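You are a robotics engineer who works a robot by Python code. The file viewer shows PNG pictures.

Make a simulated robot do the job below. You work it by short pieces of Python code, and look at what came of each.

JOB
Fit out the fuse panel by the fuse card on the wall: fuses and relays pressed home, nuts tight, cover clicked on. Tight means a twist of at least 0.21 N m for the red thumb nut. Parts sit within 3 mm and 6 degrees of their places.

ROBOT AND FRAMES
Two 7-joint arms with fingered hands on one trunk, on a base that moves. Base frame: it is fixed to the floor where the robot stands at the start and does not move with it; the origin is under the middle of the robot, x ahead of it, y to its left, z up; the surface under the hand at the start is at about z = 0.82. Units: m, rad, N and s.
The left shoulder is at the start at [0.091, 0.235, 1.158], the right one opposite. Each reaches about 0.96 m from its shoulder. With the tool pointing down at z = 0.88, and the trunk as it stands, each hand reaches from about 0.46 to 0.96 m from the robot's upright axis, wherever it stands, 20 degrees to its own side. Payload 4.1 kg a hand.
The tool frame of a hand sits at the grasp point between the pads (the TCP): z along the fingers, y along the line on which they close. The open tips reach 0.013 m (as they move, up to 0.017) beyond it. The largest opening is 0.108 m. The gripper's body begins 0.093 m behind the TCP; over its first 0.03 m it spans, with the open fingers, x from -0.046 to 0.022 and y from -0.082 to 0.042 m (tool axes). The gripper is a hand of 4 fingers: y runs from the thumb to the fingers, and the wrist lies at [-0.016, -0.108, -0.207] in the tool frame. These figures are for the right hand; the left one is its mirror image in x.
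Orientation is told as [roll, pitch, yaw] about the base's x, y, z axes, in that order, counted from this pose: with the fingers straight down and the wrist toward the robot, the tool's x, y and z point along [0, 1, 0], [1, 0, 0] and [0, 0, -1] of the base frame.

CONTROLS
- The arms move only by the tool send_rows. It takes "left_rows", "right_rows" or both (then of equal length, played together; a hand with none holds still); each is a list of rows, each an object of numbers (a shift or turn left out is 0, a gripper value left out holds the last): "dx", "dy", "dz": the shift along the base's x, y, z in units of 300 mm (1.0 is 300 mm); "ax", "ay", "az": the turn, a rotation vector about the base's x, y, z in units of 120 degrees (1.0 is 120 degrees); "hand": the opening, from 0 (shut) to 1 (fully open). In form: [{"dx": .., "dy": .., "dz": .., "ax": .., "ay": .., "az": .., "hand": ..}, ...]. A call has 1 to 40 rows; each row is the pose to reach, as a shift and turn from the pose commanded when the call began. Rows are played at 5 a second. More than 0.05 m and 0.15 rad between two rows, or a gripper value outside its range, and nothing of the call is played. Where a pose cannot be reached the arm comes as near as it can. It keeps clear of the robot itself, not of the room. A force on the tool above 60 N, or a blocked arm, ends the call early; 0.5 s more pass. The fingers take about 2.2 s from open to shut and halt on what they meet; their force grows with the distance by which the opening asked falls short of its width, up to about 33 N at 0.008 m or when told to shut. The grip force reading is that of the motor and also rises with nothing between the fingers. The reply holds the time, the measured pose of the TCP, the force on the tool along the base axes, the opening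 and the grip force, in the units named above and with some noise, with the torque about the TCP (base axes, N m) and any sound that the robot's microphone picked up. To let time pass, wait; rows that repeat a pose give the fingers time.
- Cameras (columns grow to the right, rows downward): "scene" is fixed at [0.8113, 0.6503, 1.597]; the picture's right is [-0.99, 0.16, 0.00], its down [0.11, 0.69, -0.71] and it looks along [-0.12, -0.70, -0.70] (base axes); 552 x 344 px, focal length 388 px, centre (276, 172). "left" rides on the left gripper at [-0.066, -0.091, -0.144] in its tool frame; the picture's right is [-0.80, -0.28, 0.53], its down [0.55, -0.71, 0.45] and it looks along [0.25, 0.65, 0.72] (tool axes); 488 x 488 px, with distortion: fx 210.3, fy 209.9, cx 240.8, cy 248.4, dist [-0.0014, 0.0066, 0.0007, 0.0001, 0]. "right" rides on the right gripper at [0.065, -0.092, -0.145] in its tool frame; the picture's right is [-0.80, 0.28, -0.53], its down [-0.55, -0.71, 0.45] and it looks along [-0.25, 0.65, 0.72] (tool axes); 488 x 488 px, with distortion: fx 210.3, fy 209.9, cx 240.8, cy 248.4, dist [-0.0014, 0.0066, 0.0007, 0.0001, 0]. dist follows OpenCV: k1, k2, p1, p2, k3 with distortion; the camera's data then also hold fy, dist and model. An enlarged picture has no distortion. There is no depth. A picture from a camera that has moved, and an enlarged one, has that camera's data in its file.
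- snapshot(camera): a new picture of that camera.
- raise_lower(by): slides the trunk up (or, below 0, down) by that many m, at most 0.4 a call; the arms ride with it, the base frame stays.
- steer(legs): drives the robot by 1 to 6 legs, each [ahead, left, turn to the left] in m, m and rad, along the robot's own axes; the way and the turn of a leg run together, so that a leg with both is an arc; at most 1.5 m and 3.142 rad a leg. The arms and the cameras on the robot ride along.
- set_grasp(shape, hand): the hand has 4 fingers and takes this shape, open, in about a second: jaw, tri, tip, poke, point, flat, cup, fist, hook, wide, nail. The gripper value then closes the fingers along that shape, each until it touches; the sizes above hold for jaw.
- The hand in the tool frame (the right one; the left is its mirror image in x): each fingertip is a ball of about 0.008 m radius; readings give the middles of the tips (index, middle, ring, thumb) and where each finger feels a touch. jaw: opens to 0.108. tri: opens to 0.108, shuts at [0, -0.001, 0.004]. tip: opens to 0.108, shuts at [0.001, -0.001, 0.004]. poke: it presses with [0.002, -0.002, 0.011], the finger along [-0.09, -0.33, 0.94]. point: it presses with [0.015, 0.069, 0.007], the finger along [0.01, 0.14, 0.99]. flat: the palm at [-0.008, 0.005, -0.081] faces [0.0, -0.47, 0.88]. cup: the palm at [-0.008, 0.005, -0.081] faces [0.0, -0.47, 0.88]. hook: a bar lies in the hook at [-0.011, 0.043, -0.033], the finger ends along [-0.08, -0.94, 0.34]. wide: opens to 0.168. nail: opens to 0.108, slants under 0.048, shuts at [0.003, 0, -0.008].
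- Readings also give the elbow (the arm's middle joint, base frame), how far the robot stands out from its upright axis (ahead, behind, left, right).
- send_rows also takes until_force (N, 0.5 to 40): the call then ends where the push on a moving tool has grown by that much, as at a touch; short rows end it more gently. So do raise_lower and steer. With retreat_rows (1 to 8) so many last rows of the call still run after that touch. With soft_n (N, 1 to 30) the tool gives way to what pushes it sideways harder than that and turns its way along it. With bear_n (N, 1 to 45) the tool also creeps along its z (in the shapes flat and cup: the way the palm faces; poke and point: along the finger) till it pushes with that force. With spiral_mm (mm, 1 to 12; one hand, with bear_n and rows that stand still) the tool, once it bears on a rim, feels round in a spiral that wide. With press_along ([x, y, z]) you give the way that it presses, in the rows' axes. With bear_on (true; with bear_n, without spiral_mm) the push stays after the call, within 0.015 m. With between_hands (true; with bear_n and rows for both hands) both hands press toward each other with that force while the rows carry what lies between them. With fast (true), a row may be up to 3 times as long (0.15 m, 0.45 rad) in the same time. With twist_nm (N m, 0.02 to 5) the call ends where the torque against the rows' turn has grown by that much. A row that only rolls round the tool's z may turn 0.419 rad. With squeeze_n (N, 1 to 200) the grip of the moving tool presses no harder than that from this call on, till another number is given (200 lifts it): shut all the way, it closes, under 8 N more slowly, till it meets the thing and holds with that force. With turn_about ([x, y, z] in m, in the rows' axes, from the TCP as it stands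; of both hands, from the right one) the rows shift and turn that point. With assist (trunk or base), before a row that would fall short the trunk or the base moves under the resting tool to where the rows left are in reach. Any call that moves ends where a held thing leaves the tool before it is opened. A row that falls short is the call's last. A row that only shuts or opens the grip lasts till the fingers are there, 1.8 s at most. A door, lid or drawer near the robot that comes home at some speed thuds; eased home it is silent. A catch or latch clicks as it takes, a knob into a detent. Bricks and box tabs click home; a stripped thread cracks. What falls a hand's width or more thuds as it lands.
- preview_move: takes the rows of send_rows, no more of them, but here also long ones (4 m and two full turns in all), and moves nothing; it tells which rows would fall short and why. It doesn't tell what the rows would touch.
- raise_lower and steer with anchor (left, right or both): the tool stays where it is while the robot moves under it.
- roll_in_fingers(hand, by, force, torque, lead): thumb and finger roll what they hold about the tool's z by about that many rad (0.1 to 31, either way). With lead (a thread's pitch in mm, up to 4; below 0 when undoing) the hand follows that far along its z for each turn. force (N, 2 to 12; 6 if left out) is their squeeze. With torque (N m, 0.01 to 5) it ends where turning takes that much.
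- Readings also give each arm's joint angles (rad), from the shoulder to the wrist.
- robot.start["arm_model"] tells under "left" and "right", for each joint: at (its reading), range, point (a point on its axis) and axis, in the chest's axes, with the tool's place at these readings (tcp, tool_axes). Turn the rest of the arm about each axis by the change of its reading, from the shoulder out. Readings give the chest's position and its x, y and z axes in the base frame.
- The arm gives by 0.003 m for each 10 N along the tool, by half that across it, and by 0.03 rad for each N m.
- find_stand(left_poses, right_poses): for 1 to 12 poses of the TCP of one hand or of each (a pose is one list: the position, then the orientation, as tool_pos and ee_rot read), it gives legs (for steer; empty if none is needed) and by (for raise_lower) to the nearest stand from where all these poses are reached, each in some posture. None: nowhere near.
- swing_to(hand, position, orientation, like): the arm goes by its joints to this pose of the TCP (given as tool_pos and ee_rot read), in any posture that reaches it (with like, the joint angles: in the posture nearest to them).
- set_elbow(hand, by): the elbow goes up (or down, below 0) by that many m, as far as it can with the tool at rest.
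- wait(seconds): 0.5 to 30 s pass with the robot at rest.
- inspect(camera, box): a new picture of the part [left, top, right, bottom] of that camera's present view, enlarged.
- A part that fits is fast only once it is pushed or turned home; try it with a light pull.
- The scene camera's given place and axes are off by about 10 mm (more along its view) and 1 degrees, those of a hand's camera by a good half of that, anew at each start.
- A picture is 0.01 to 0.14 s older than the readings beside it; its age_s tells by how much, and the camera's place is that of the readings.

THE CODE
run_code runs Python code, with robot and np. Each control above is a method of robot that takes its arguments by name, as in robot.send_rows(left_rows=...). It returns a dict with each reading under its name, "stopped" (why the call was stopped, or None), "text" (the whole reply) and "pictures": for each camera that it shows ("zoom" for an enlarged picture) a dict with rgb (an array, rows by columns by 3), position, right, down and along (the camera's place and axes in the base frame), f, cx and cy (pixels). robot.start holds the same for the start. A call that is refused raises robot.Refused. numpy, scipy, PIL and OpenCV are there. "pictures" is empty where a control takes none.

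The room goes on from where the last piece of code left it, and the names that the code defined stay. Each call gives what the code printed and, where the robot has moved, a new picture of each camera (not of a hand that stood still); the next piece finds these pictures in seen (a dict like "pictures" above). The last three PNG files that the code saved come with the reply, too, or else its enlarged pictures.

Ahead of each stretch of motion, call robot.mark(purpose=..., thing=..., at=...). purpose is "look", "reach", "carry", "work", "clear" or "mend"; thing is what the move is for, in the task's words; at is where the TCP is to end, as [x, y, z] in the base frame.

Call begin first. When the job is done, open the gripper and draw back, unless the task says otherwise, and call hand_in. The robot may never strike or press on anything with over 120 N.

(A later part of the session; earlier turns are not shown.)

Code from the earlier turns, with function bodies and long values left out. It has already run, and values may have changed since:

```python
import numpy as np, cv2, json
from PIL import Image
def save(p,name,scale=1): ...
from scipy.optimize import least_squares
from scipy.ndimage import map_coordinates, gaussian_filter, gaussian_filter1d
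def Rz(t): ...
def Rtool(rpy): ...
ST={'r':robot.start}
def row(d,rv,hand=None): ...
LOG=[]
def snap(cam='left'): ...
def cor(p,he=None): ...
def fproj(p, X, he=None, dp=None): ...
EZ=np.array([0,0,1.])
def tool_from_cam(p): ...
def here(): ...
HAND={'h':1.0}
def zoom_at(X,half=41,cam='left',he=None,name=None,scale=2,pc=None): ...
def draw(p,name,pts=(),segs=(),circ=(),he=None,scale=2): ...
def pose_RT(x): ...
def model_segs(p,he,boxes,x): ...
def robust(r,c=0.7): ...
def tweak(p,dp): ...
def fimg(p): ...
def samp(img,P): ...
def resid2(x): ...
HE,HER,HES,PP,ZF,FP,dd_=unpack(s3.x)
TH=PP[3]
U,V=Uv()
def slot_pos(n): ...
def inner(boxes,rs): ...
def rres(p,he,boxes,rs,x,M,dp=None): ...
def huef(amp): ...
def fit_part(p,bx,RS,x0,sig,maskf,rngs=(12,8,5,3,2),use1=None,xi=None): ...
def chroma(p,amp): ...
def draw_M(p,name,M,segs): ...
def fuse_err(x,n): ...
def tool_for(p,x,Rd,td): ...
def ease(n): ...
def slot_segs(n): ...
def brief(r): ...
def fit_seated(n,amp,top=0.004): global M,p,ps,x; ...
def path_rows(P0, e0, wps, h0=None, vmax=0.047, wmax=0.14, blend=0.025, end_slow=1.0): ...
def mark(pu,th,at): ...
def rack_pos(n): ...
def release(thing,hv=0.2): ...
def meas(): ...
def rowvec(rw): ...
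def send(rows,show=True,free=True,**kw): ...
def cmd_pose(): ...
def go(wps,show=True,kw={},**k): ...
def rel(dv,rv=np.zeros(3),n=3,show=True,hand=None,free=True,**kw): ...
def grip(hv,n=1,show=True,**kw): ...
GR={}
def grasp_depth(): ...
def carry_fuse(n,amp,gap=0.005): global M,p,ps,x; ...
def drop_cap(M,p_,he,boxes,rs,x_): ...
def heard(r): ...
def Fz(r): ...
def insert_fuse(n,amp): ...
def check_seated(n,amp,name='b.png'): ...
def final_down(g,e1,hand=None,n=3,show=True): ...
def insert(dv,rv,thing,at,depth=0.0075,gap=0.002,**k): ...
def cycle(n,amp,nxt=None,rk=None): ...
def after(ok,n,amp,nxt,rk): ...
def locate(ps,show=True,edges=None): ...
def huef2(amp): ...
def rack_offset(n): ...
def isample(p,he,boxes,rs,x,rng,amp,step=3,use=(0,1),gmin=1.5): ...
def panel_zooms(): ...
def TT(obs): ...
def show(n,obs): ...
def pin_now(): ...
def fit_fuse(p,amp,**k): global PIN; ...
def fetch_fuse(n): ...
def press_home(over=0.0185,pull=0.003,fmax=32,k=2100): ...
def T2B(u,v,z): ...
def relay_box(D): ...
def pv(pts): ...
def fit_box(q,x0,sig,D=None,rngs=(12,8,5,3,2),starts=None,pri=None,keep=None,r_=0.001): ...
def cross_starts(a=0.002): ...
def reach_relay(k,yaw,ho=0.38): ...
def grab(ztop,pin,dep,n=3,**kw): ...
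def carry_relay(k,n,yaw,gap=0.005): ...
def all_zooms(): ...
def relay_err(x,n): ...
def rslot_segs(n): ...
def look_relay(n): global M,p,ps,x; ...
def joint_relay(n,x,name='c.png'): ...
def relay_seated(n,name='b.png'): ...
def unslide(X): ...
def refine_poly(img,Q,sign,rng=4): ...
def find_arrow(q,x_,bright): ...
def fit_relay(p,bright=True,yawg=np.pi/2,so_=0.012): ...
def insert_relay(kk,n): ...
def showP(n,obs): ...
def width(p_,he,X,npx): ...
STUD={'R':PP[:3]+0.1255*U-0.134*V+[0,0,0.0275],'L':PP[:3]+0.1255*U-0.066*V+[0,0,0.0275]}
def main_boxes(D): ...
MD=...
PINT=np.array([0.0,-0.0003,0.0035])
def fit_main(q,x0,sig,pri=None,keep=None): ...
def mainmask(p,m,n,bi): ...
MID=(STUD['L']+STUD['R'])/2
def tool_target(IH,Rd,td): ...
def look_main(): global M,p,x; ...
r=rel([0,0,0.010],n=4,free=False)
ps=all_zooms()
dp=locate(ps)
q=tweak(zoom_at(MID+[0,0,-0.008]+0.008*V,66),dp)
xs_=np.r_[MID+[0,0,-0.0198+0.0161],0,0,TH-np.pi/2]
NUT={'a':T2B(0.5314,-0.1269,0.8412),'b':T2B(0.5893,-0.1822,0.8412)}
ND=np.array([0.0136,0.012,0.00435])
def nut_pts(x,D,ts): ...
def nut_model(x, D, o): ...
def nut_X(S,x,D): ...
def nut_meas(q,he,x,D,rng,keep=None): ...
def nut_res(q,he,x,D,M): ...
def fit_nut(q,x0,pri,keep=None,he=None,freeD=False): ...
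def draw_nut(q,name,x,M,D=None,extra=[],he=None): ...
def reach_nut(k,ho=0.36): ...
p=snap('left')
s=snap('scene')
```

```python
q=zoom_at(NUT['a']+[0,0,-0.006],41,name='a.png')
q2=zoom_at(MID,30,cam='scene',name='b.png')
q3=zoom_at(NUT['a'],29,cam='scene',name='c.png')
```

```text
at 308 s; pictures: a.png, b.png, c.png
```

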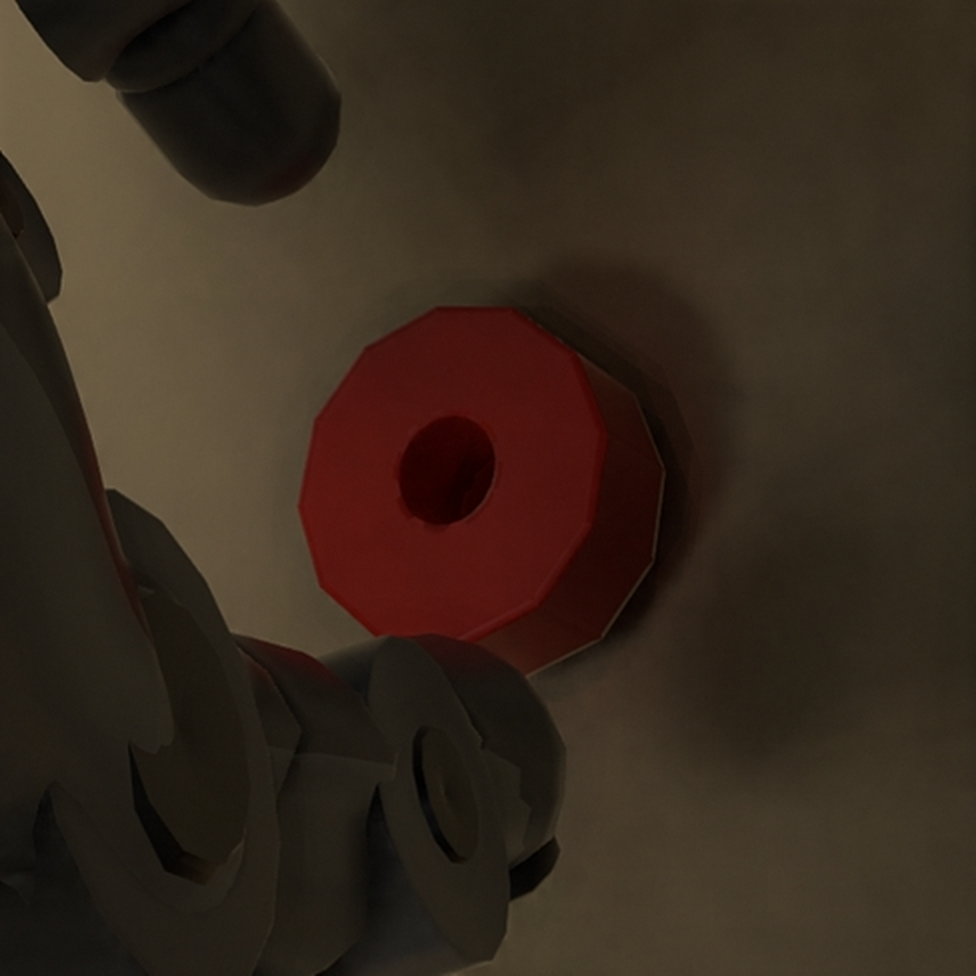

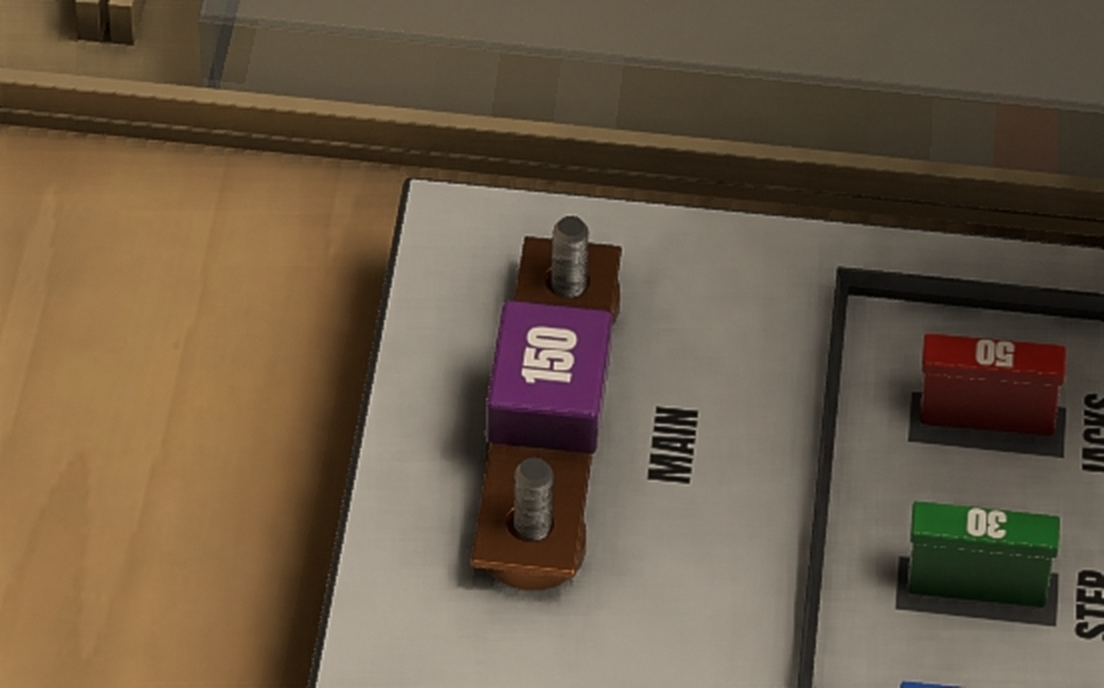

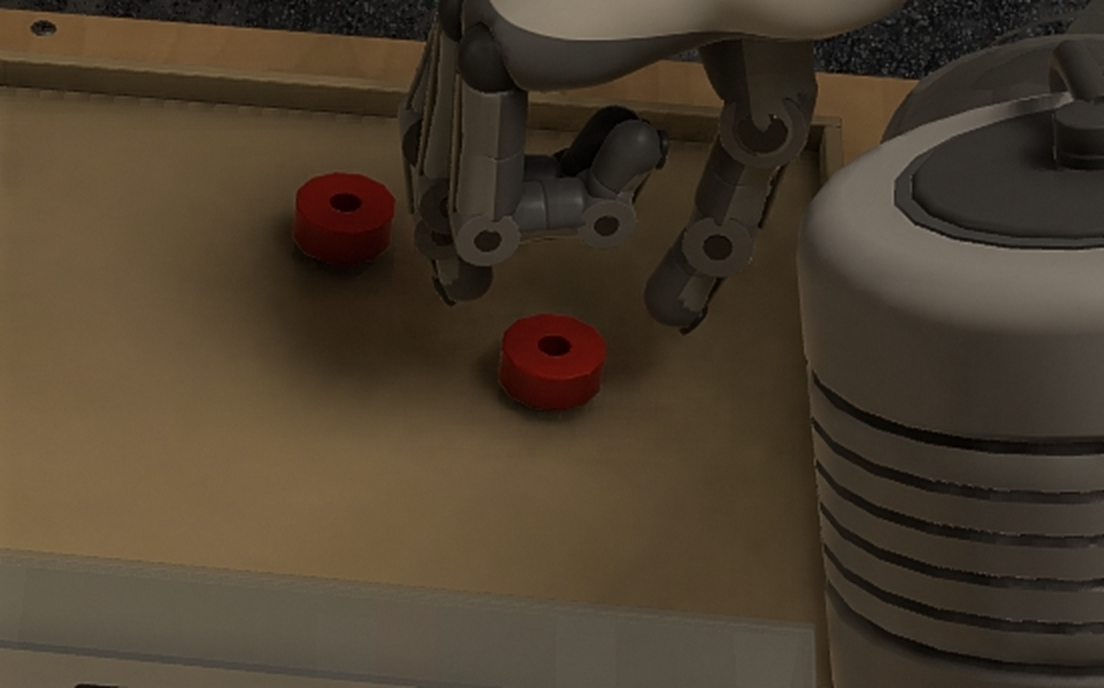

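```python
ND=GR['D'].copy()
grab(NUT['a'][2],PINT,0.0048,squeeze_n=14)
def nut_in_hand(name='a.png',x0=None,sz=.0006):
    pc=snap();Pt,Rt=tool_from_cam(pc);ft=np.array(ST['r']['left_fingertips']);c=Pt+Rt@((ft[0]+ft[3])/2)+[0,0,GR['d']]
    q=zoom_at(c+[0,0,-0.005],41,pc=pc);x0=np.r_[c,0,0,0]
    sc,xf,Mf,D=fit_nut(q,x0,lambda y:(y[:5]-x0[:5])/np.array([.002,.002,sz*2,.06,.06]))
    draw_nut(q,name,xf,Mf,D);R,t=pose_RT(xf)
    print('  nut sc %.0f'%sc,'top-centre in tool',np.round((t-Pt)@Rt*1000,2),'tilt(u,v)',np.round(R[:,2]@Rz(TH),3),'vs pinch',np.round((t-c)@Rz(TH)*1000,2))
    return q,xf
q,xf=nut_in_hand()
print((xf[:3]-NUT['a'])@Rz(TH)*1000)
q3=zoom_at(NUT['a'],29,cam='scene',name='c.png')
```

```text
at grasp err [ 0.3  1.1 -1. ]
t 311.2 stop: None | pos [ 0.4791 -0.2639  0.8398] rot [ 0.003 -0.018 -0.271] F [-1.5, -1.7, 1.1] M [0.04, 0.06, -0.01] w 0.021 g 5.9
   [[0.0001, 0.0169, 0.0047], [0.0096, -0.0028, -0.0628], [0.0269, -0.005, -0.0694], [0.0015, -0.0213, 0.0039]] [[-0.0023, 0.012, 0.0041], None, None, [-0.0019, -0.0168, 0.0047]] depth 0.005208164424519624
  nut sc 101 top-centre in tool [-2.41 -1.84 -1.96] tilt(u,v) [0.014 0.007 1.   ] vs pinch [ 0.24 -3.24  1.05]
[ 0.4883 -0.2812  0.106 ]
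at 311 s; pictures: scene, left, a.png, c.png
```

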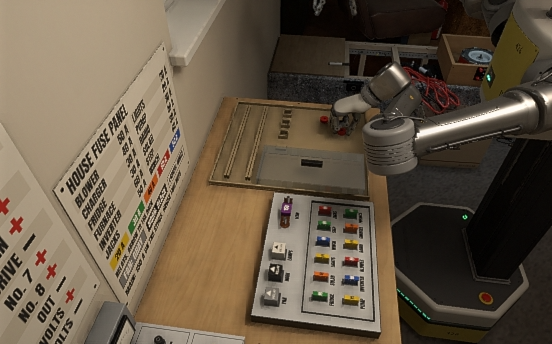

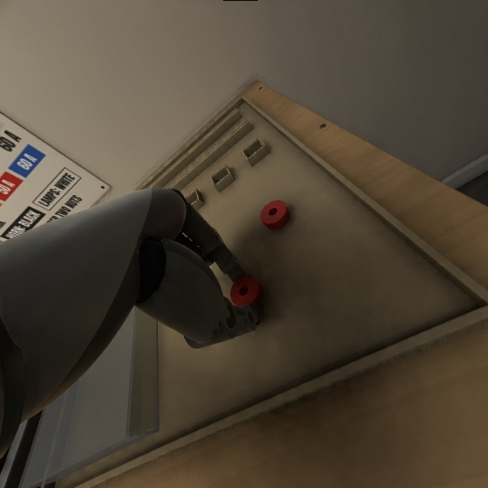

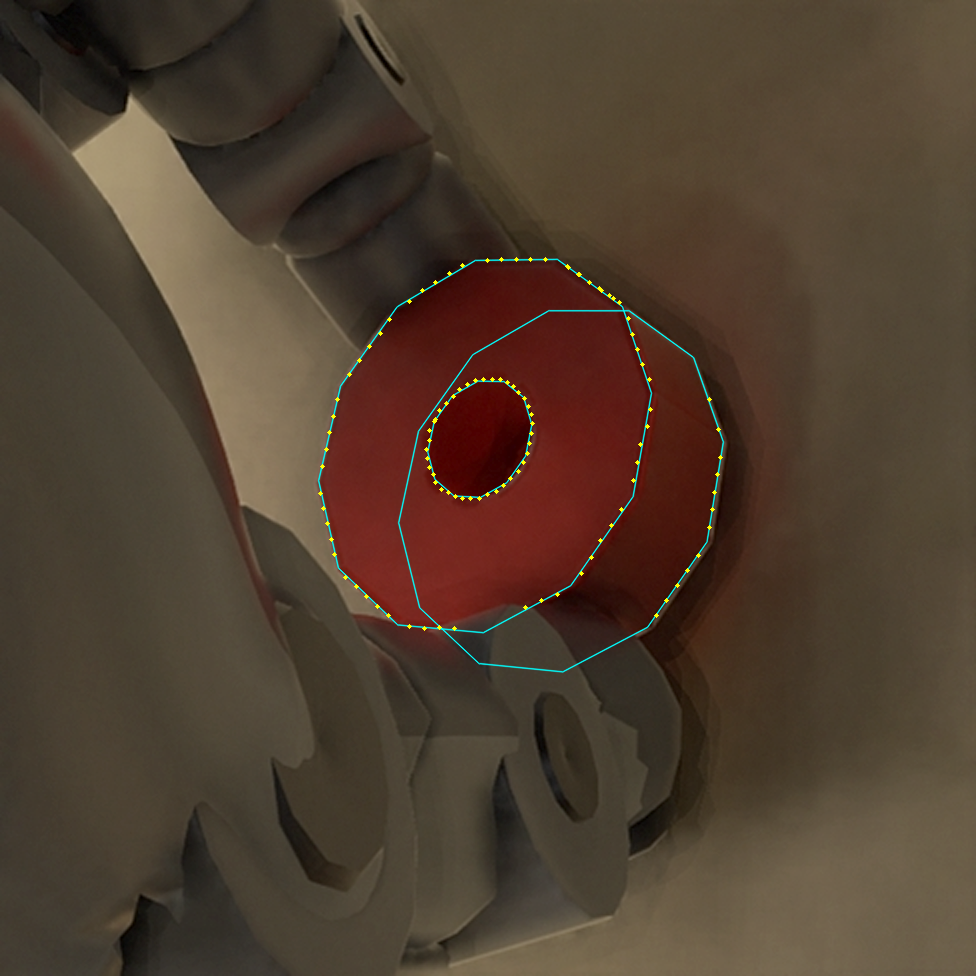

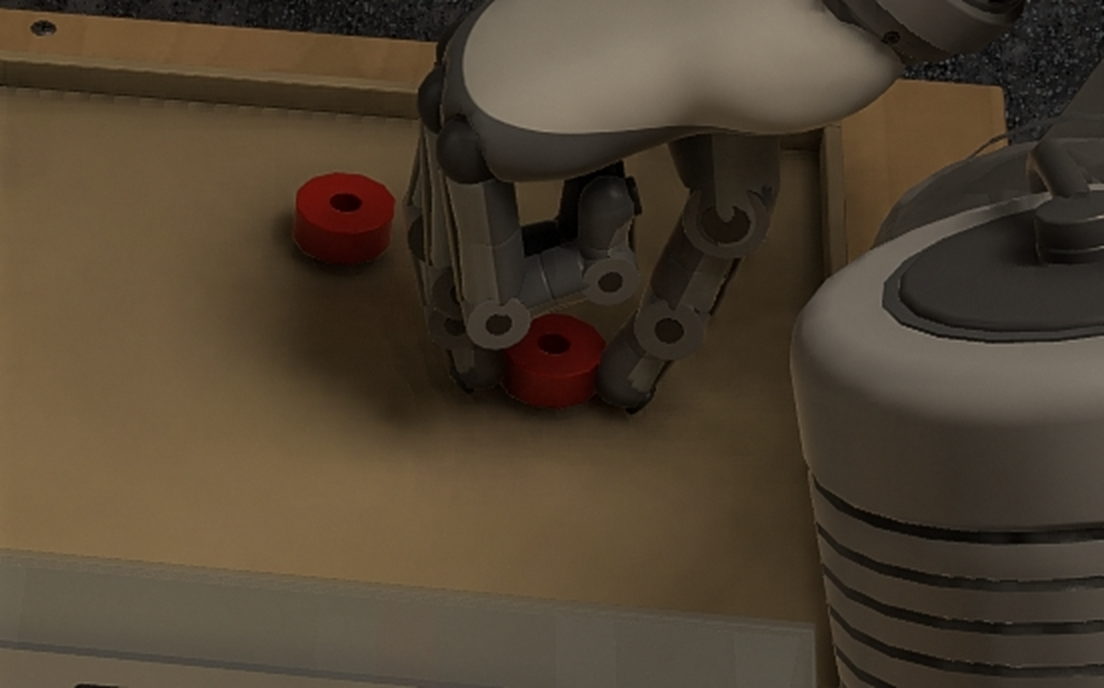

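```python
def avg(n=10):
    rs=[robot.snapshot(camera='left') for _ in range(n)]
    return rs
rs=avg()
print(rs[0].keys())
print(rs[0]['text'][:1500])
print(np.degrees((xf[5]-TH+np.pi/12)%(np.pi/6)))
for L in LOG[-60:]:
    if L.get('left_touch'):print(L['t'],L['left_shape'],L['left_gripper_width'],L['left_grip_force'],L['left_fingertips'][0],L['left_fingertips'][3],L['left_touch'])
```

```text
dict_keys(['stopped', 'text', 'taken', 'pictures'])
taken
27.20959711042637
177.1 tri 0.0014 33.2 [-0.0088, 0.0063, 0.0045] [-0.0009, -0.012, 0.0025] [[-0.0096, 0.0018, 0.0054], [0.0092, 0.0018, 0.0038], None, [0.0006, -0.0066, 0.0014]]
181.9 tri 0.0 33.5 [-0.0106, 0.0069, 0.0044] [-0.002, -0.0102, 0.0021] [[-0.0104, 0.0024, 0.0041], [0.0088, 0.0028, 0.0026], None, [-0.0007, -0.0051, 0.002]]
183.4 tri 0.0 32.7 [-0.0106, 0.0069, 0.0044] [-0.002, -0.0102, 0.0021] [[-0.0099, 0.0025, 0.0042], [0.0091, 0.0027, 0.003], None, [-0.0009, -0.005, 0.0025]]
184.8 tri 0.0 32.4 [-0.0109, 0.0072, 0.0054] [-0.002, -0.0102, 0.0021] [[-0.0115, 0.0026, 0.005], [0.009, 0.0033, 0.0037], None, [-0.0015, -0.005, 0.0024]]
185.8 tri 0.0 32.9 [-0.0109, 0.0072, 0.0054] [-0.002, -0.0102, 0.0021] [[-0.0114, 0.0021, 0.0044], [0.0089, 0.0025, 0.0032], None, [-0.0016, -0.0046, 0.0017]]
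195.2 tri 0.0032 33.1 [-0.009, 0.0075, 0.0041] [-0.0011, -0.01, 0.0027] [[-0.0089, 0.0047, 0.0043], [0.009, 0.0032, 0.0026], None, [-0.0009, -0.0042, 0.0028]]
199.8 tri 0.001 33.5 [-0.0103, 0.0095, 0.003] [-0.0013, -0.0077, 0.0015] [[-0.0099, 0.0037, 0.0027], [0.0099, 0.0036, 0.0036], None, [-0.001, -0.0025, 0.0019]]
201.3 tri 0.001 32.7 [-0.0103, 0.0095, 0.003] [-0.0013, -0.0077, 0.0015] [[-0.0097, 0.004, 0.0022], [0.0106, 0.004, 0.0033], None, [-0.0014, -0.0028, 0.0037]]
202.6 tri 0.0024 32.5 [-0.0103, 0.0095, 0.003] [-0.0013, -0.0077, 0.0015] [[-0.0095, 0.0055, 0.0035], [0.0104, 0.0039, 0.0032], None, [-0.0007, -0.0033, 0.0016]]
203.7 tri 0.0016 33.1 [-0.0103, 0.0095, 0.003] [-0.0013, -0.0077, 0.0015] [[-0.01, 0.0056, 0.0029], [0.0104, 0.0038, 0.0029], None, [-0.0007, -0.0029, 0.0021]]
212.8 tri 0.0025 33.1 [-0.0105, 0.0081, 0.005] [-0.0013, -0.011, 0.003] [[-0.01, 0.0034, 0.005], [0.0098, 0.0018, 0.0043], None, [-0.0005, -0.0046, 0.0019]]
217.7 tri 0.0001 33.3 [-0.0103, 0.0061, 0.0053] [-0.0008, -0.0101, 0.0035] [[-0.0101, 0.0023, 0.0045], [0.011, 0.0019, 0.0039], None, [-0.001, -0.0066, 0.003]]
219.2 tri 0.0001 33.5 [-0.0103, 0.0061, 0.0053] [-0.001, -0.011, 0.0028] [[-0.0098, 0.002, 0.0041], [0.0109, 0.0016, 0.0046], None, [-0.0005, -0.0062, 0.0026]]
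220.5 tri 0.0001 32.8 [-0.0088, 0.0055, 0.0056] [-0.001, -0.0102, 0.0034] [[-0.0092, 0.0013, 0.0028], [0.0095, 0.0021, 0.0027], None, [-0.0009, -0.0062, 0.0027]]
221.6 tri 0.0001 32.9 [-0.0088, 0.0055, 0.0056] [-0.001, -0.0102, 0.0034] [[-0.0089, 0.0022, 0.0042], [0.0095, 0.0016, 0.0037], None, [-0.0007, -0.0063, 0.0035]]
230.8 tri 0.0214 32.6 [-0.0077, 0.02, 0.0039] [-0.0004, -0.0179, 0.0031] [[-0.0092, 0.0152, 0.0045], [0.0098, 0.0149, 0.0028], None, [0.0007, -0.013, 0.003]]
235.7 tri 0.0208 32.9 [-0.0077, 0.02, 0.0039] [-0.0004, -0.0179, 0.0031] [[-0.0089, 0.0148, 0.0036], [0.0099, 0.0154, 0.0022], None, [0.0012, -0.0133, 0.0033]]
237.2 tri 0.021 33.0 [-0.0077, 0.02, 0.0039] [-0.0004, -0.0179, 0.0031] [[-0.0086, 0.0154, 0.0036], [0.0097, 0.015, 0.003], None, [0.0019, -0.0139, 0.0022]]
238.5 tri 0.0226 33.4 [-0.0099, 0.0196, 0.0043] [-0.0007, -0.0169, 0.002] [[-0.01, 0.0158, 0.0034], [0.0099, 0.0169, 0.0038], None, [0.0001, -0.0119, 0.0032]]
239.6 tri 0.0215 32.9 [-0.0099, 0.0204, 0.0036] [-0.0007, -0.0169, 0.002] [[-0.0105, 0.0161, 0.0041], [0.0108, 0.0162, 0.0041], None, [-0.0003, -0.0115, 0.0029]]
240.5 tri 0.0215 33.1 [-0.0099, 0.0204, 0.0036] [-0.0007, -0.0169, 0.002] [[-0.0095, 0.0158, 0.0035], [0.0099, 0.0167, 0.0037], None, [-0.0002, -0.0126, 0.0026]]
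251.6 tri 0.0216 32.9 [-0.0074, 0.0189, 0.0044] [0.0011, -0.0189, 0.0026] [[-0.0077, 0.0133, 0.0041], [0.0102, 0.014, 0.0037], None, [0.001, -0.0141, 0.0028]]
258.7 tri 0.0204 32.9 [-0.0088, 0.0189, 0.0038] [0.0011, -0.0189, 0.0026] [[-0.0091, 0.0137, 0.0043], [0.01, 0.0141, 0.0031], None, [0.0012, -0.0145, 0.003]]
260.2 tri 0.0203 32.5 [-0.01, 0.0174, 0.0045] [0.0011, -0.0189, 0.0026] [[-0.01, 0.0137, 0.0046], [0.0076, 0.0139, 0.0028], None, [0.0006, -0.0138, 0.0034]]
261.7 tri 0.0194 32.6 [-0.0112, 0.0176, 0.0037] [0.0011, -0.0189, 0.0026] [[-0.0116, 0.0131, 0.0034], [0.0085, 0.0142, 0.003], None, [0.0006, -0.0142, 0.0027]]
263.0 tri 0.0205 33.2 [-0.0102, 0.0181, 0.004] [0.0011, -0.0189, 0.0026] [[-0.0096, 0.0146, 0.0037], [0.0104, 0.0129, 0.0031], None, [0.0011, -0.014, 0.0026]]
264.1 tri 0.0198 32.8 [-0.0102, 0.0181, 0.004] [0.0011, -0.0189, 0.0026] [[-0.0094, 0.0138, 0.0035], [0.01, 0.0141, 0.0029], None, [0.0005, -0.0138, 0.0034]]
272.4 tri 0.0216 33.5 [-0.0102, 0.019, 0.0043] [0.0012, -0.0198, 0.0029] [[-0.0102, 0.014, 0.0038], [0.0105, 0.0139, 0.003], None, [0.0018, -0.0147, 0.0036]]
277.5 tri 0.0202 32.7 [-0.0096, 0.0184, 0.0053] [0.0005, -0.0193, 0.003] [[-0.0096, 0.0143, 0.0038], [0.0097, 0.0143, 0.0029], None, [0.0014, -0.0136, 0.0029]]
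279.0 tri 0.0203 32.0 [-0.0096, 0.0184, 0.0053] [0.0005, -0.0193, 0.003] [[-0.0105, 0.0139, 0.0039], [0.0104, 0.015, 0.0027], None, [0.0013, -0.0135, 0.0024]]
280.3 tri 0.0214 32.9 [-0.0096, 0.0184, 0.0053] [0.0012, -0.0195, 0.0017] [[-0.0091, 0.0136, 0.0042], [0.0098, 0.0142, 0.0025], None, [0.0012, -0.0141, 0.0026]]
281.4 tri 0.0206 32.7 [-0.0096, 0.0184, 0.0053] [0.0012, -0.0195, 0.0017] [[-0.0106, 0.0137, 0.0046], [0.0101, 0.0141, 0.0033], None, [0.0006, -0.014, 0.0022]]
291.7 tip 0.0416 0.1 [0.0001, 0.0289, 0.0042] [0.0022, -0.0288, 0.0027] [None, None, None, [0.0029, -0.0316, 0.0116]]
293.2 tip 0.0265 9.3 [0.0004, 0.0157, 0.0034] [0.0021, -0.025, 0.0032] [[-0.0003, 0.0115, 0.0041], None, None, [0.0019, -0.0198, 0.0042]]
298.2 tip 0.0244 13.5 [0.0002, 0.0155, 0.0047] [0.0021, -0.025, 0.0032] [[0.0003, 0.01, 0.0041], None, None, [0.0013, -0.0187, 0.0037]]
301.2 tip 0.0252 14.0 [-0.0011, 0.0141, 0.0037] [0.0021, -0.025, 0.0032] [[-0.001, 0.0115, 0.0034], None, None, [0.0017, -0.021, 0.0026]]
302.5 tip 0.0313 0.1 [-0.0008, 0.0153, 0.0027] [0.0022, -0.0264, 0.003] [[-0.0022, 0.0197, 0.0009], None, None, [0.0007, -0.0294, 0.0011]]
303.8 tip 0.0343 0.1 [-0.0002, 0.0206, 0.0038] [0.0029, -0.0303, 0.0026] [[-0.0025, 0.025, 0.0117], None, None, [-0.0012, -0.0363, 0.011]]
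309.0 tip 0.0364 0.1 [-0.0004, 0.0268, 0.0046] [0.0012, -0.0267, 0.0035] [None, None, None, [-0.0019, -0.0314, 0.0136]]
311.2 tip 0.021 5.9 [0.0001, 0.0169, 0.0047] [0.0015, -0.0213, 0.0039] [[-0.0023, 0.012, 0.0041], None, None, [-0.0019, -0.0168, 0.0047]]
at 311 s; pictures: none, as the robot has not moved
```

```python
pc=snap();Pt,Rt=tool_from_cam(pc);ft=np.array(ST['r']['left_fingertips']);tc=ST['r']['left_touch']
q=zoom_at(Pt,45,pc=pc)
draw(q,'a.png',pts=[Pt+Rt@np.array(tc[0]),Pt+Rt@np.array(tc[3])],circ=[(Pt+Rt@ft[0],0.0075),(Pt+Rt@ft[3],0.0075)])
im=np.array(Image.open('a.png')).astype(float);Image.fromarray(np.clip(im*1.6,0,255).astype(np.uint8)).save('a.png')
q3=zoom_at(NUT['a'],15,cam='scene',name='c.png')
im=np.array(Image.open('c.png')).astype(float);Image.fromarray(np.clip(im*2.2,0,255).astype(np.uint8)).save('c.png')
print(HE*1000, (Pt-np.array(ST['r']['left_tool_pos']))*1000)
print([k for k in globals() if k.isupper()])
```

```text
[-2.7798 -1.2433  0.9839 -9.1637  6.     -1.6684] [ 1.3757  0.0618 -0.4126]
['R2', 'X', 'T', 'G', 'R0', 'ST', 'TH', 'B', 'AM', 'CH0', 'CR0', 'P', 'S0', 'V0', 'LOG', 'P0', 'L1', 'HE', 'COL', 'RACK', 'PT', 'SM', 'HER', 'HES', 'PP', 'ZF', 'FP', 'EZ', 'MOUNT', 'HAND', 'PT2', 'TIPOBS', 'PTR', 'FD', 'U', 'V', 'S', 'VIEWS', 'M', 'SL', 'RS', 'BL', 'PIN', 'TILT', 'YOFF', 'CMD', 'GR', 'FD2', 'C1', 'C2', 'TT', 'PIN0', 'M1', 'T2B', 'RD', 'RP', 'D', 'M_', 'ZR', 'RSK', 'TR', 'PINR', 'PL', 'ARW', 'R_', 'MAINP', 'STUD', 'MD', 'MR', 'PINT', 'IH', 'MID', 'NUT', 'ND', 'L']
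at 311 s; pictures: a.png, c.png
```

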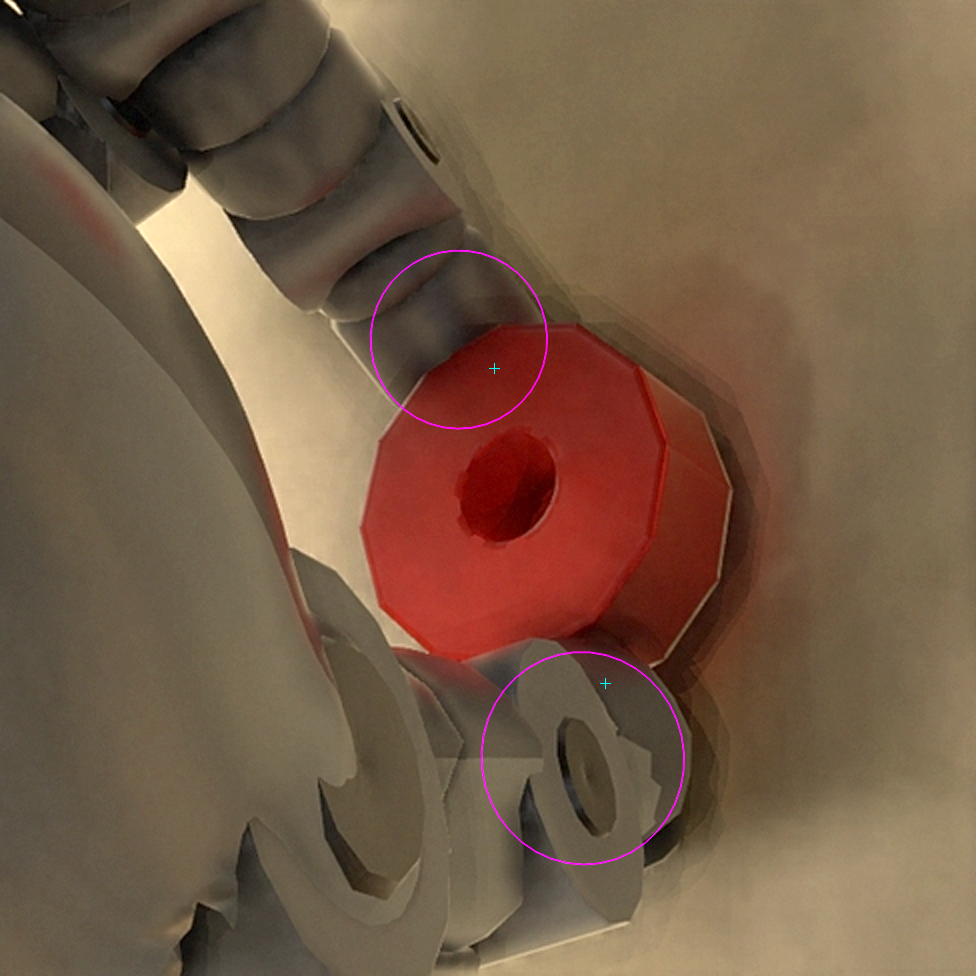

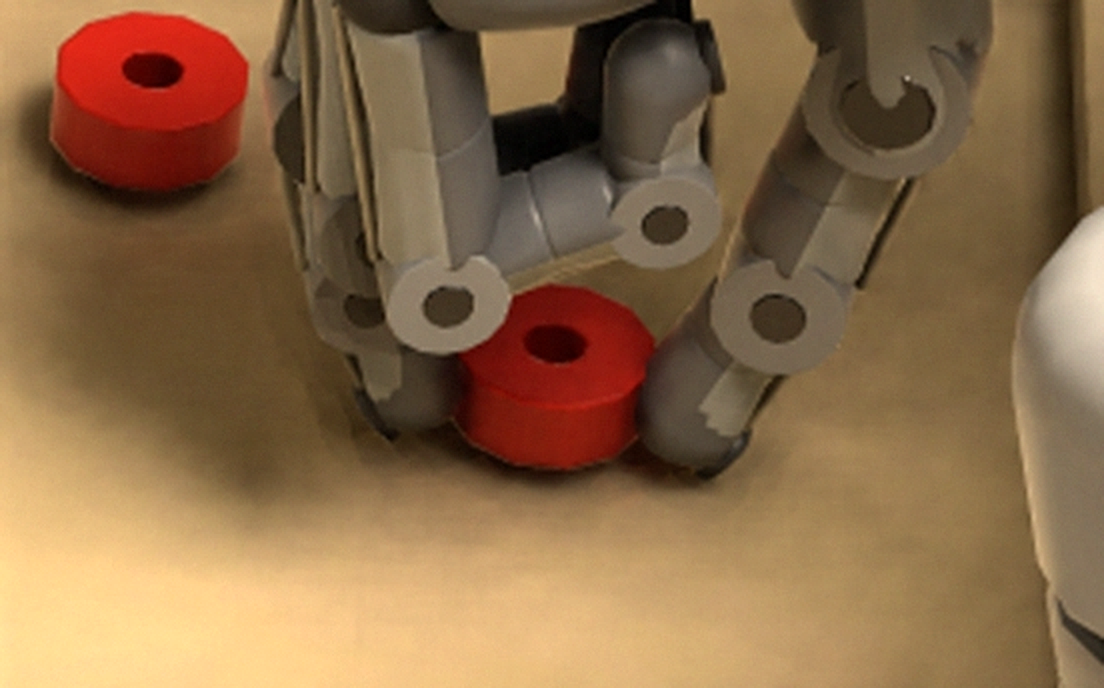

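```python
P,e=cmd_pose();dv=-0.0029*V-0.0011*U+[0,0,0.0010]
mark('mend','red thumb nut',P+dv)
send([row([0,0,0],np.zeros(3),0.29),row(dv*0.5+[0,0,0.0005],np.zeros(3),0.29),row(dv,np.zeros(3),0.29)])
r=grip(0.0,squeeze_n=14);print(r['left_fingertips'],r.get('left_touch'))
q,xf=nut_in_hand()
print((xf[:3]-NUT['a'])@Rz(TH)*1000)
```

```text
t 313.1 stop: None | pos [ 0.4761 -0.2667  0.8395] rot [ 0.003 -0.018 -0.271] F [-0.6, 0.0, 0.5] M [0.03, 0.0, -0.02] w 0.0328 g 0.1
t 314.4 stop: None | pos [ 0.4761 -0.2668  0.8397] rot [ 0.003 -0.018 -0.271] F [-0.1, -0.7, 1.0] M [-0.02, 0.02, 0.02] w 0.0215 g 6.3
[[-0.0013, 0.0173, 0.0056], [0.0099, -0.004, -0.0571], [0.0266, -0.0065, -0.0651], [0.0011, -0.0218, 0.0027]] [[-0.002, 0.0118, 0.004], None, None, [0.0002, -0.0166, 0.0044]]
  nut sc 95 top-centre in tool [-0.05 -2.44 -1.26] tilt(u,v) [ 0.005 -0.005  1.   ] vs pinch [-0.3   0.04  0.19]
[-3.018  -1.3097 -0.4417]
at 314 s; pictures: scene, a.png
```

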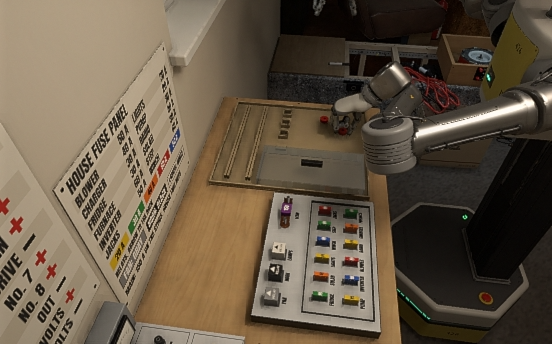

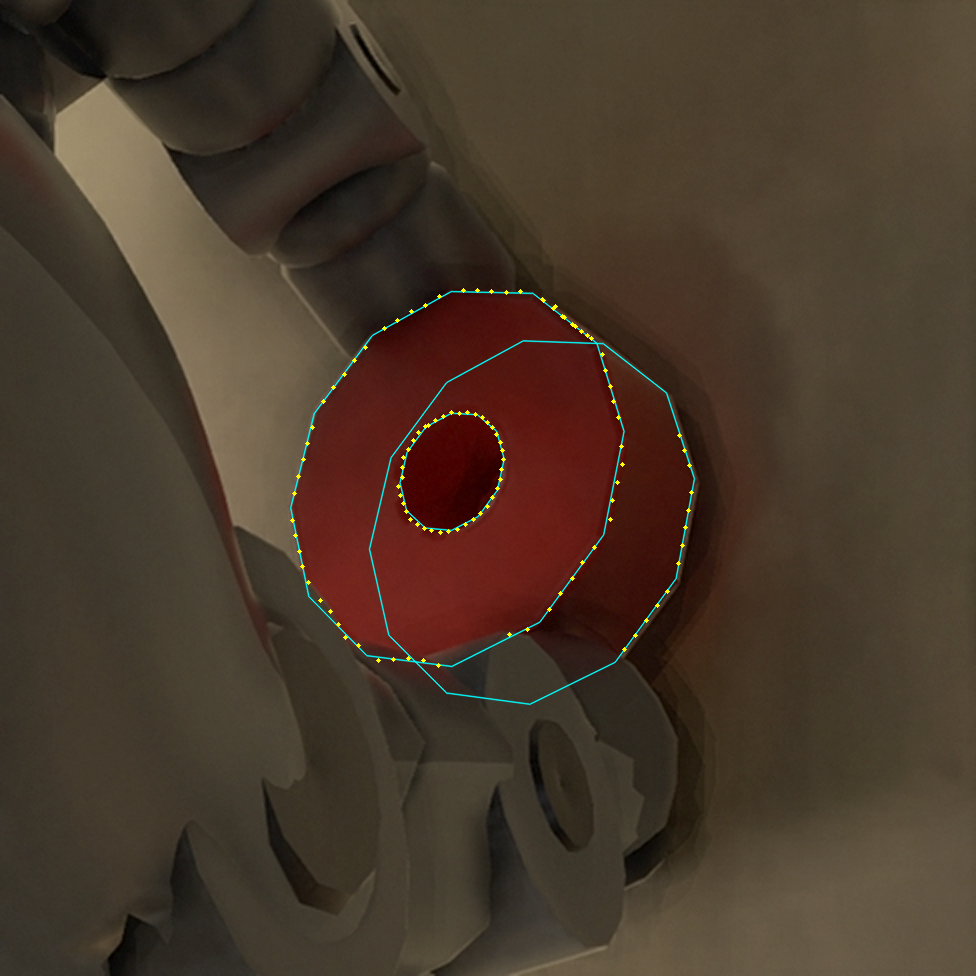

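```python
Pt,Rt=tool_from_cam(q);Rn,tn=pose_RT(xf)
NH=dict(t=(tn-Pt)@Rt, z=Rt.T@EZ)
def carry_nut(sk,hov=0.011):
    e1=np.array([0,-0.015,TH]);end=STUD[sk]+[0,0,0.015+hov]-Rtool(e1)@NH['t']
    P,e=cmd_pose();mark('carry','red thumb nut',end-[0,0,hov])
    go([(np.array([P[0],P[1],0.925]),e1,None),(np.array([end[0],end[1],0.93]),e1,None),(end,e1,None)],blend=0.03)
    print(ST['r']['left_fingertips'],ST['r'].get('left_touch'))
carry_nut('L')
q,xf=nut_in_hand()
qs=zoom_at(STUD['L']+[0,0,0.005],41,name='b.png')
q3=zoom_at(STUD['L']+[0,0,0.008],29,cam='scene',name='c.png')
```

```text
t 318.3 stop: None | pos [0.7174 0.0864 0.9047] rot [-0.001 -0.015 -0.271] F [0.3, 0.6, 0.4] M [-0.03, -0.02, 0.04] w 0.0226 g 6.2
  rows 16 err mm [1.1  1.13 0.15] rot [0.0002 0.0008 0.002 ]
[[-0.0009, 0.0164, 0.0038], [0.0094, -0.0025, -0.063], [0.0283, -0.0046, -0.0709], [0.0011, -0.0232, 0.0037]] [[-0.0027, 0.0106, 0.0042], None, None, [-0.0006, -0.0169, 0.0024]]
  nut sc 104 top-centre in tool [-1.02 -3.11 -1.78] tilt(u,v) [-0.001 -0.001  1.   ] vs pinch [ 0.22 -1.12  0.32]
at 318 s; pictures: scene, left, a.png, b.png, c.png
```

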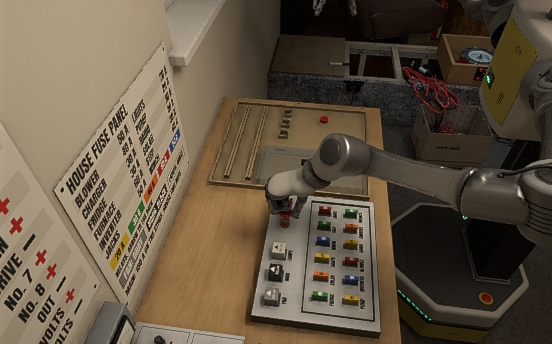

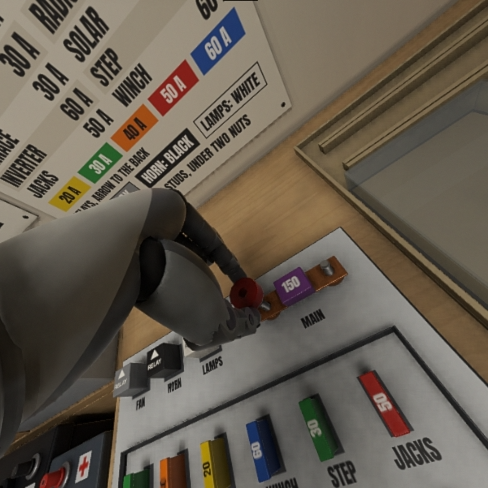

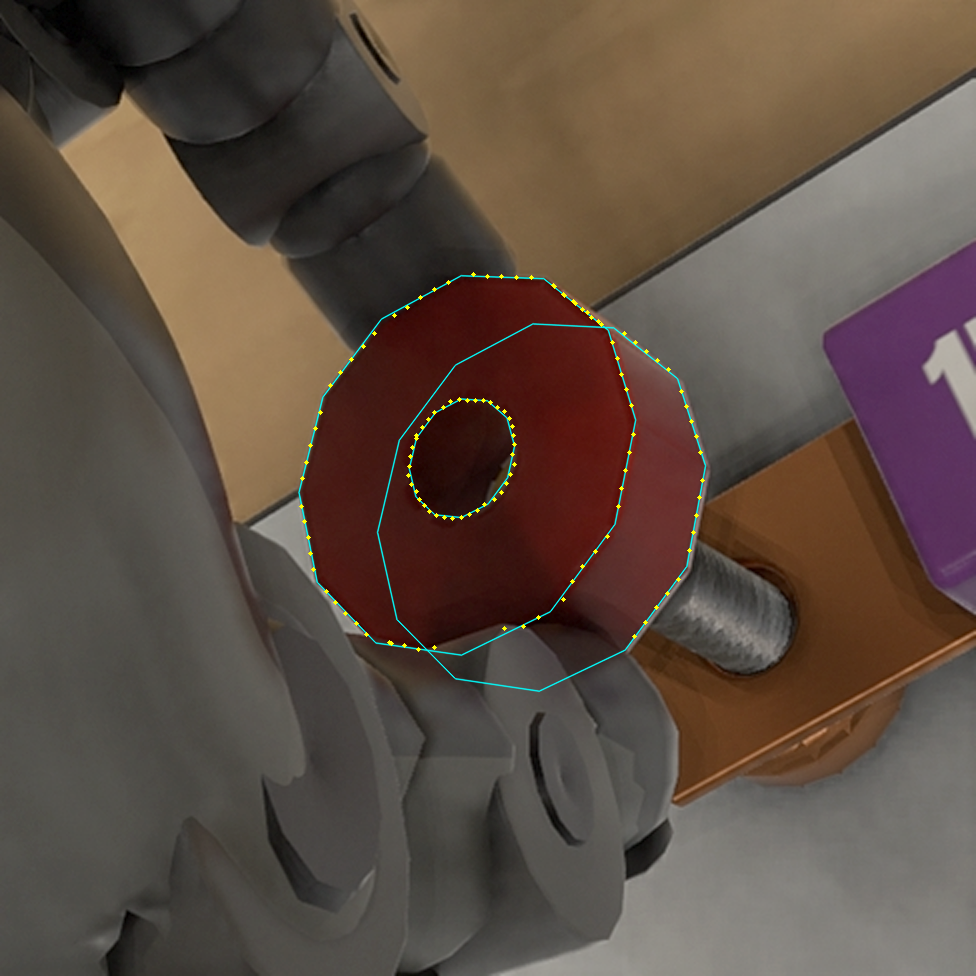

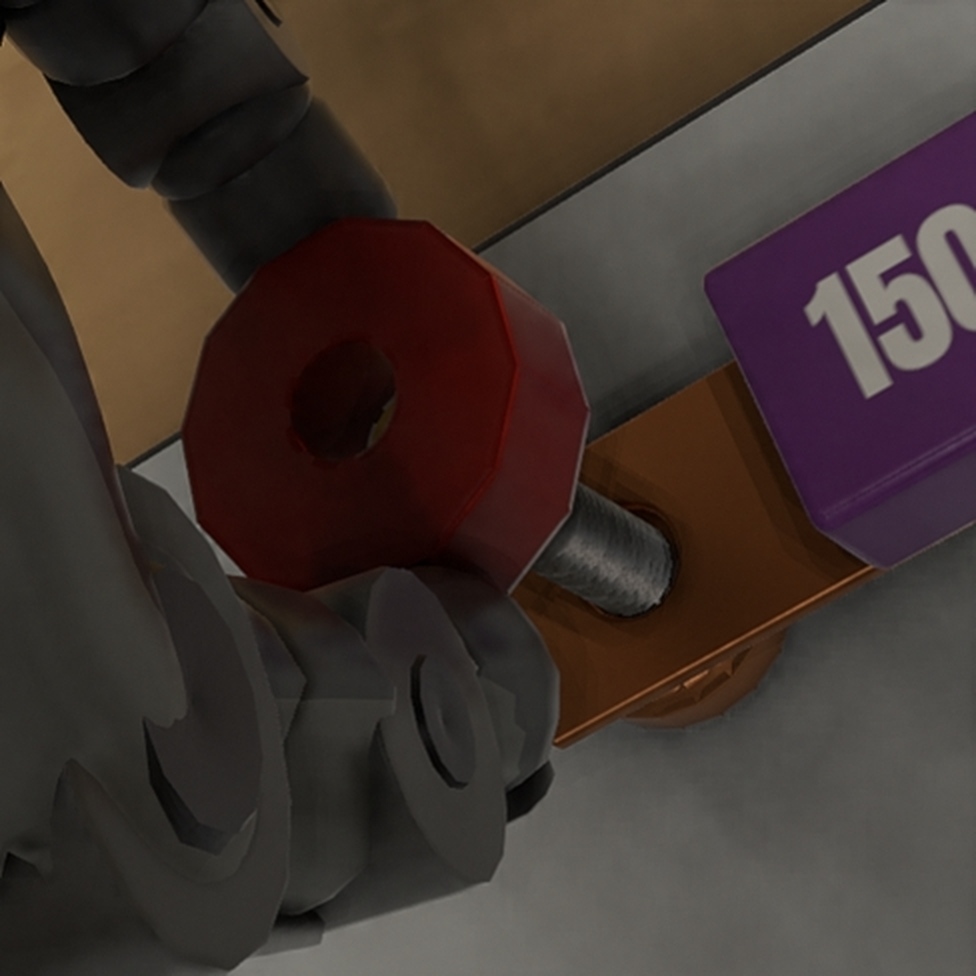

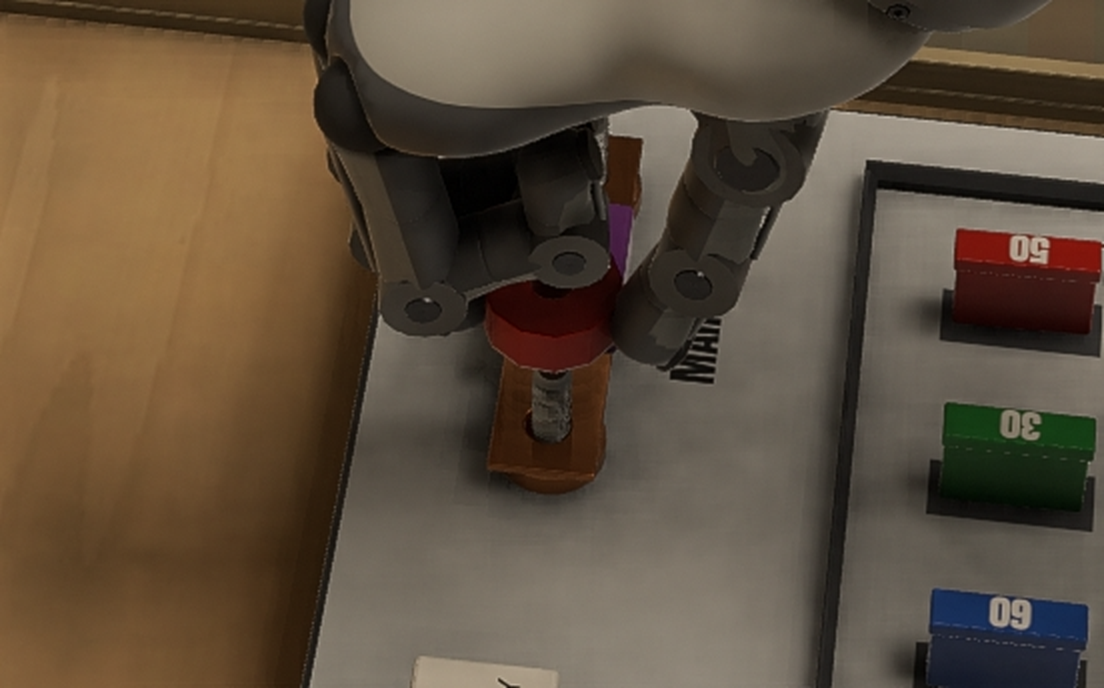

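```python
def stud_lat(q,he,c,zs,name=None):
    # lateral offset of the stud's axis from the vertical through c, across the view; returns (n, offset, width)
    o=cor(q,he)['position'];d=(c-o)*[1,1,0];d/=np.linalg.norm(d);n=np.cross(EZ,d);s=np.linspace(-0.007,0.007,141)
    img=fimg(q);prof=[]
    for z in zs:
        X=np.array([c[0],c[1],z])+np.outer(s,n);v=samp(img,fproj(q,X,he)[None])[0];prof.append((v[:,0]-v[:,2])/(v[:,0]+v[:,2]+6))
    pr=np.mean(prof,0);g=gaussian_filter1d(pr,2,order=1);a=np.argmin(g[:70]);b=70+np.argmax(g[70:])
    cen=lambda k:np.sum(s[max(k-3,0):k+4]*g[max(k-3,0):k+4]**2)/np.sum(g[max(k-3,0):k+4]**2)
    return n,(cen(a)+cen(b))/2,cen(b)-cen(a)
def axis_segs(q,he,c,z0,z1,r=0.0039):
    o=cor(q,he)['position'];d=(c-o)*[1,1,0];d/=np.linalg.norm(d);n=np.cross(EZ,d);S=[]
    for sg in(-1,1):S.append((np.array([c[0],c[1],z0])+sg*r*n,np.array([c[0],c[1],z1])+sg*r*n))
    a=np.linspace(0,2*np.pi,25)
    for z in(z0,z1):
        X=np.c_[c[0]+r*np.cos(a),c[1]+r*np.sin(a),z+0*a];S+=[(X[i],X[i+1]) for i in range(24)]
    return S
zt=STUD['L'][2]
print('nut vs stud (nominal)',(xf[:3]-STUD['L'])@Rz(TH)*1000)
for zs in([zt-0.008,zt-0.009,zt-0.010],[zt-0.011,zt-0.012,zt-0.013]):
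    n1,o1,w1=stud_lat(q,HE,xf[:3],zs);print(n1@Rz(TH),o1*1000,w1*1000)
draw_nut(q,'a.png',xf,[],extra=axis_segs(q,HE,xf[:3],zt-0.0178,zt))
q3=zoom_at(STUD['L']+[0,0,0.008],20,cam='scene')
x0=xf.copy()
sc,xs,Ms,_=fit_nut(q3,x0,lambda y:np.r_[(y[:5]-x0[:5])/np.array([.003,.003,.0003,.003,.003])],he=HES)
print('scene nut',sc,(xs[:3]-STUD['L'])@Rz(TH)*1000)
for zs in([zt-0.004,zt-0.005,zt-0.006],[zt-0.008,zt-0.009,zt-0.010]):
    n2,o2,w2=stud_lat(q3,HES,xs[:3],zs);print(n2@Rz(TH),o2*1000,w2*1000)
draw_nut(q3,'c.png',xs,Ms,extra=axis_segs(q3,HES,xs[:3],zt-0.0178,zt),he=HES)
```

```text
nut vs stud (nominal) [ 0.2217 -0.2247 26.5342]
[-0.5832  0.8123  0.    ] 0.31127648843377137 8.03446398370938
[-0.5832  0.8123  0.    ] 0.3293735895524834 8.076560184662178
scene nut 63.859503899890726 [ 0.3176 -0.6065 26.5337]
[0.9952 0.0978 0.    ] -0.20716246168259633 8.019272304543364
[0.9952 0.0978 0.    ] -0.28921952061316725 8.183783990187079
at 318 s; pictures: a.png, c.png
```

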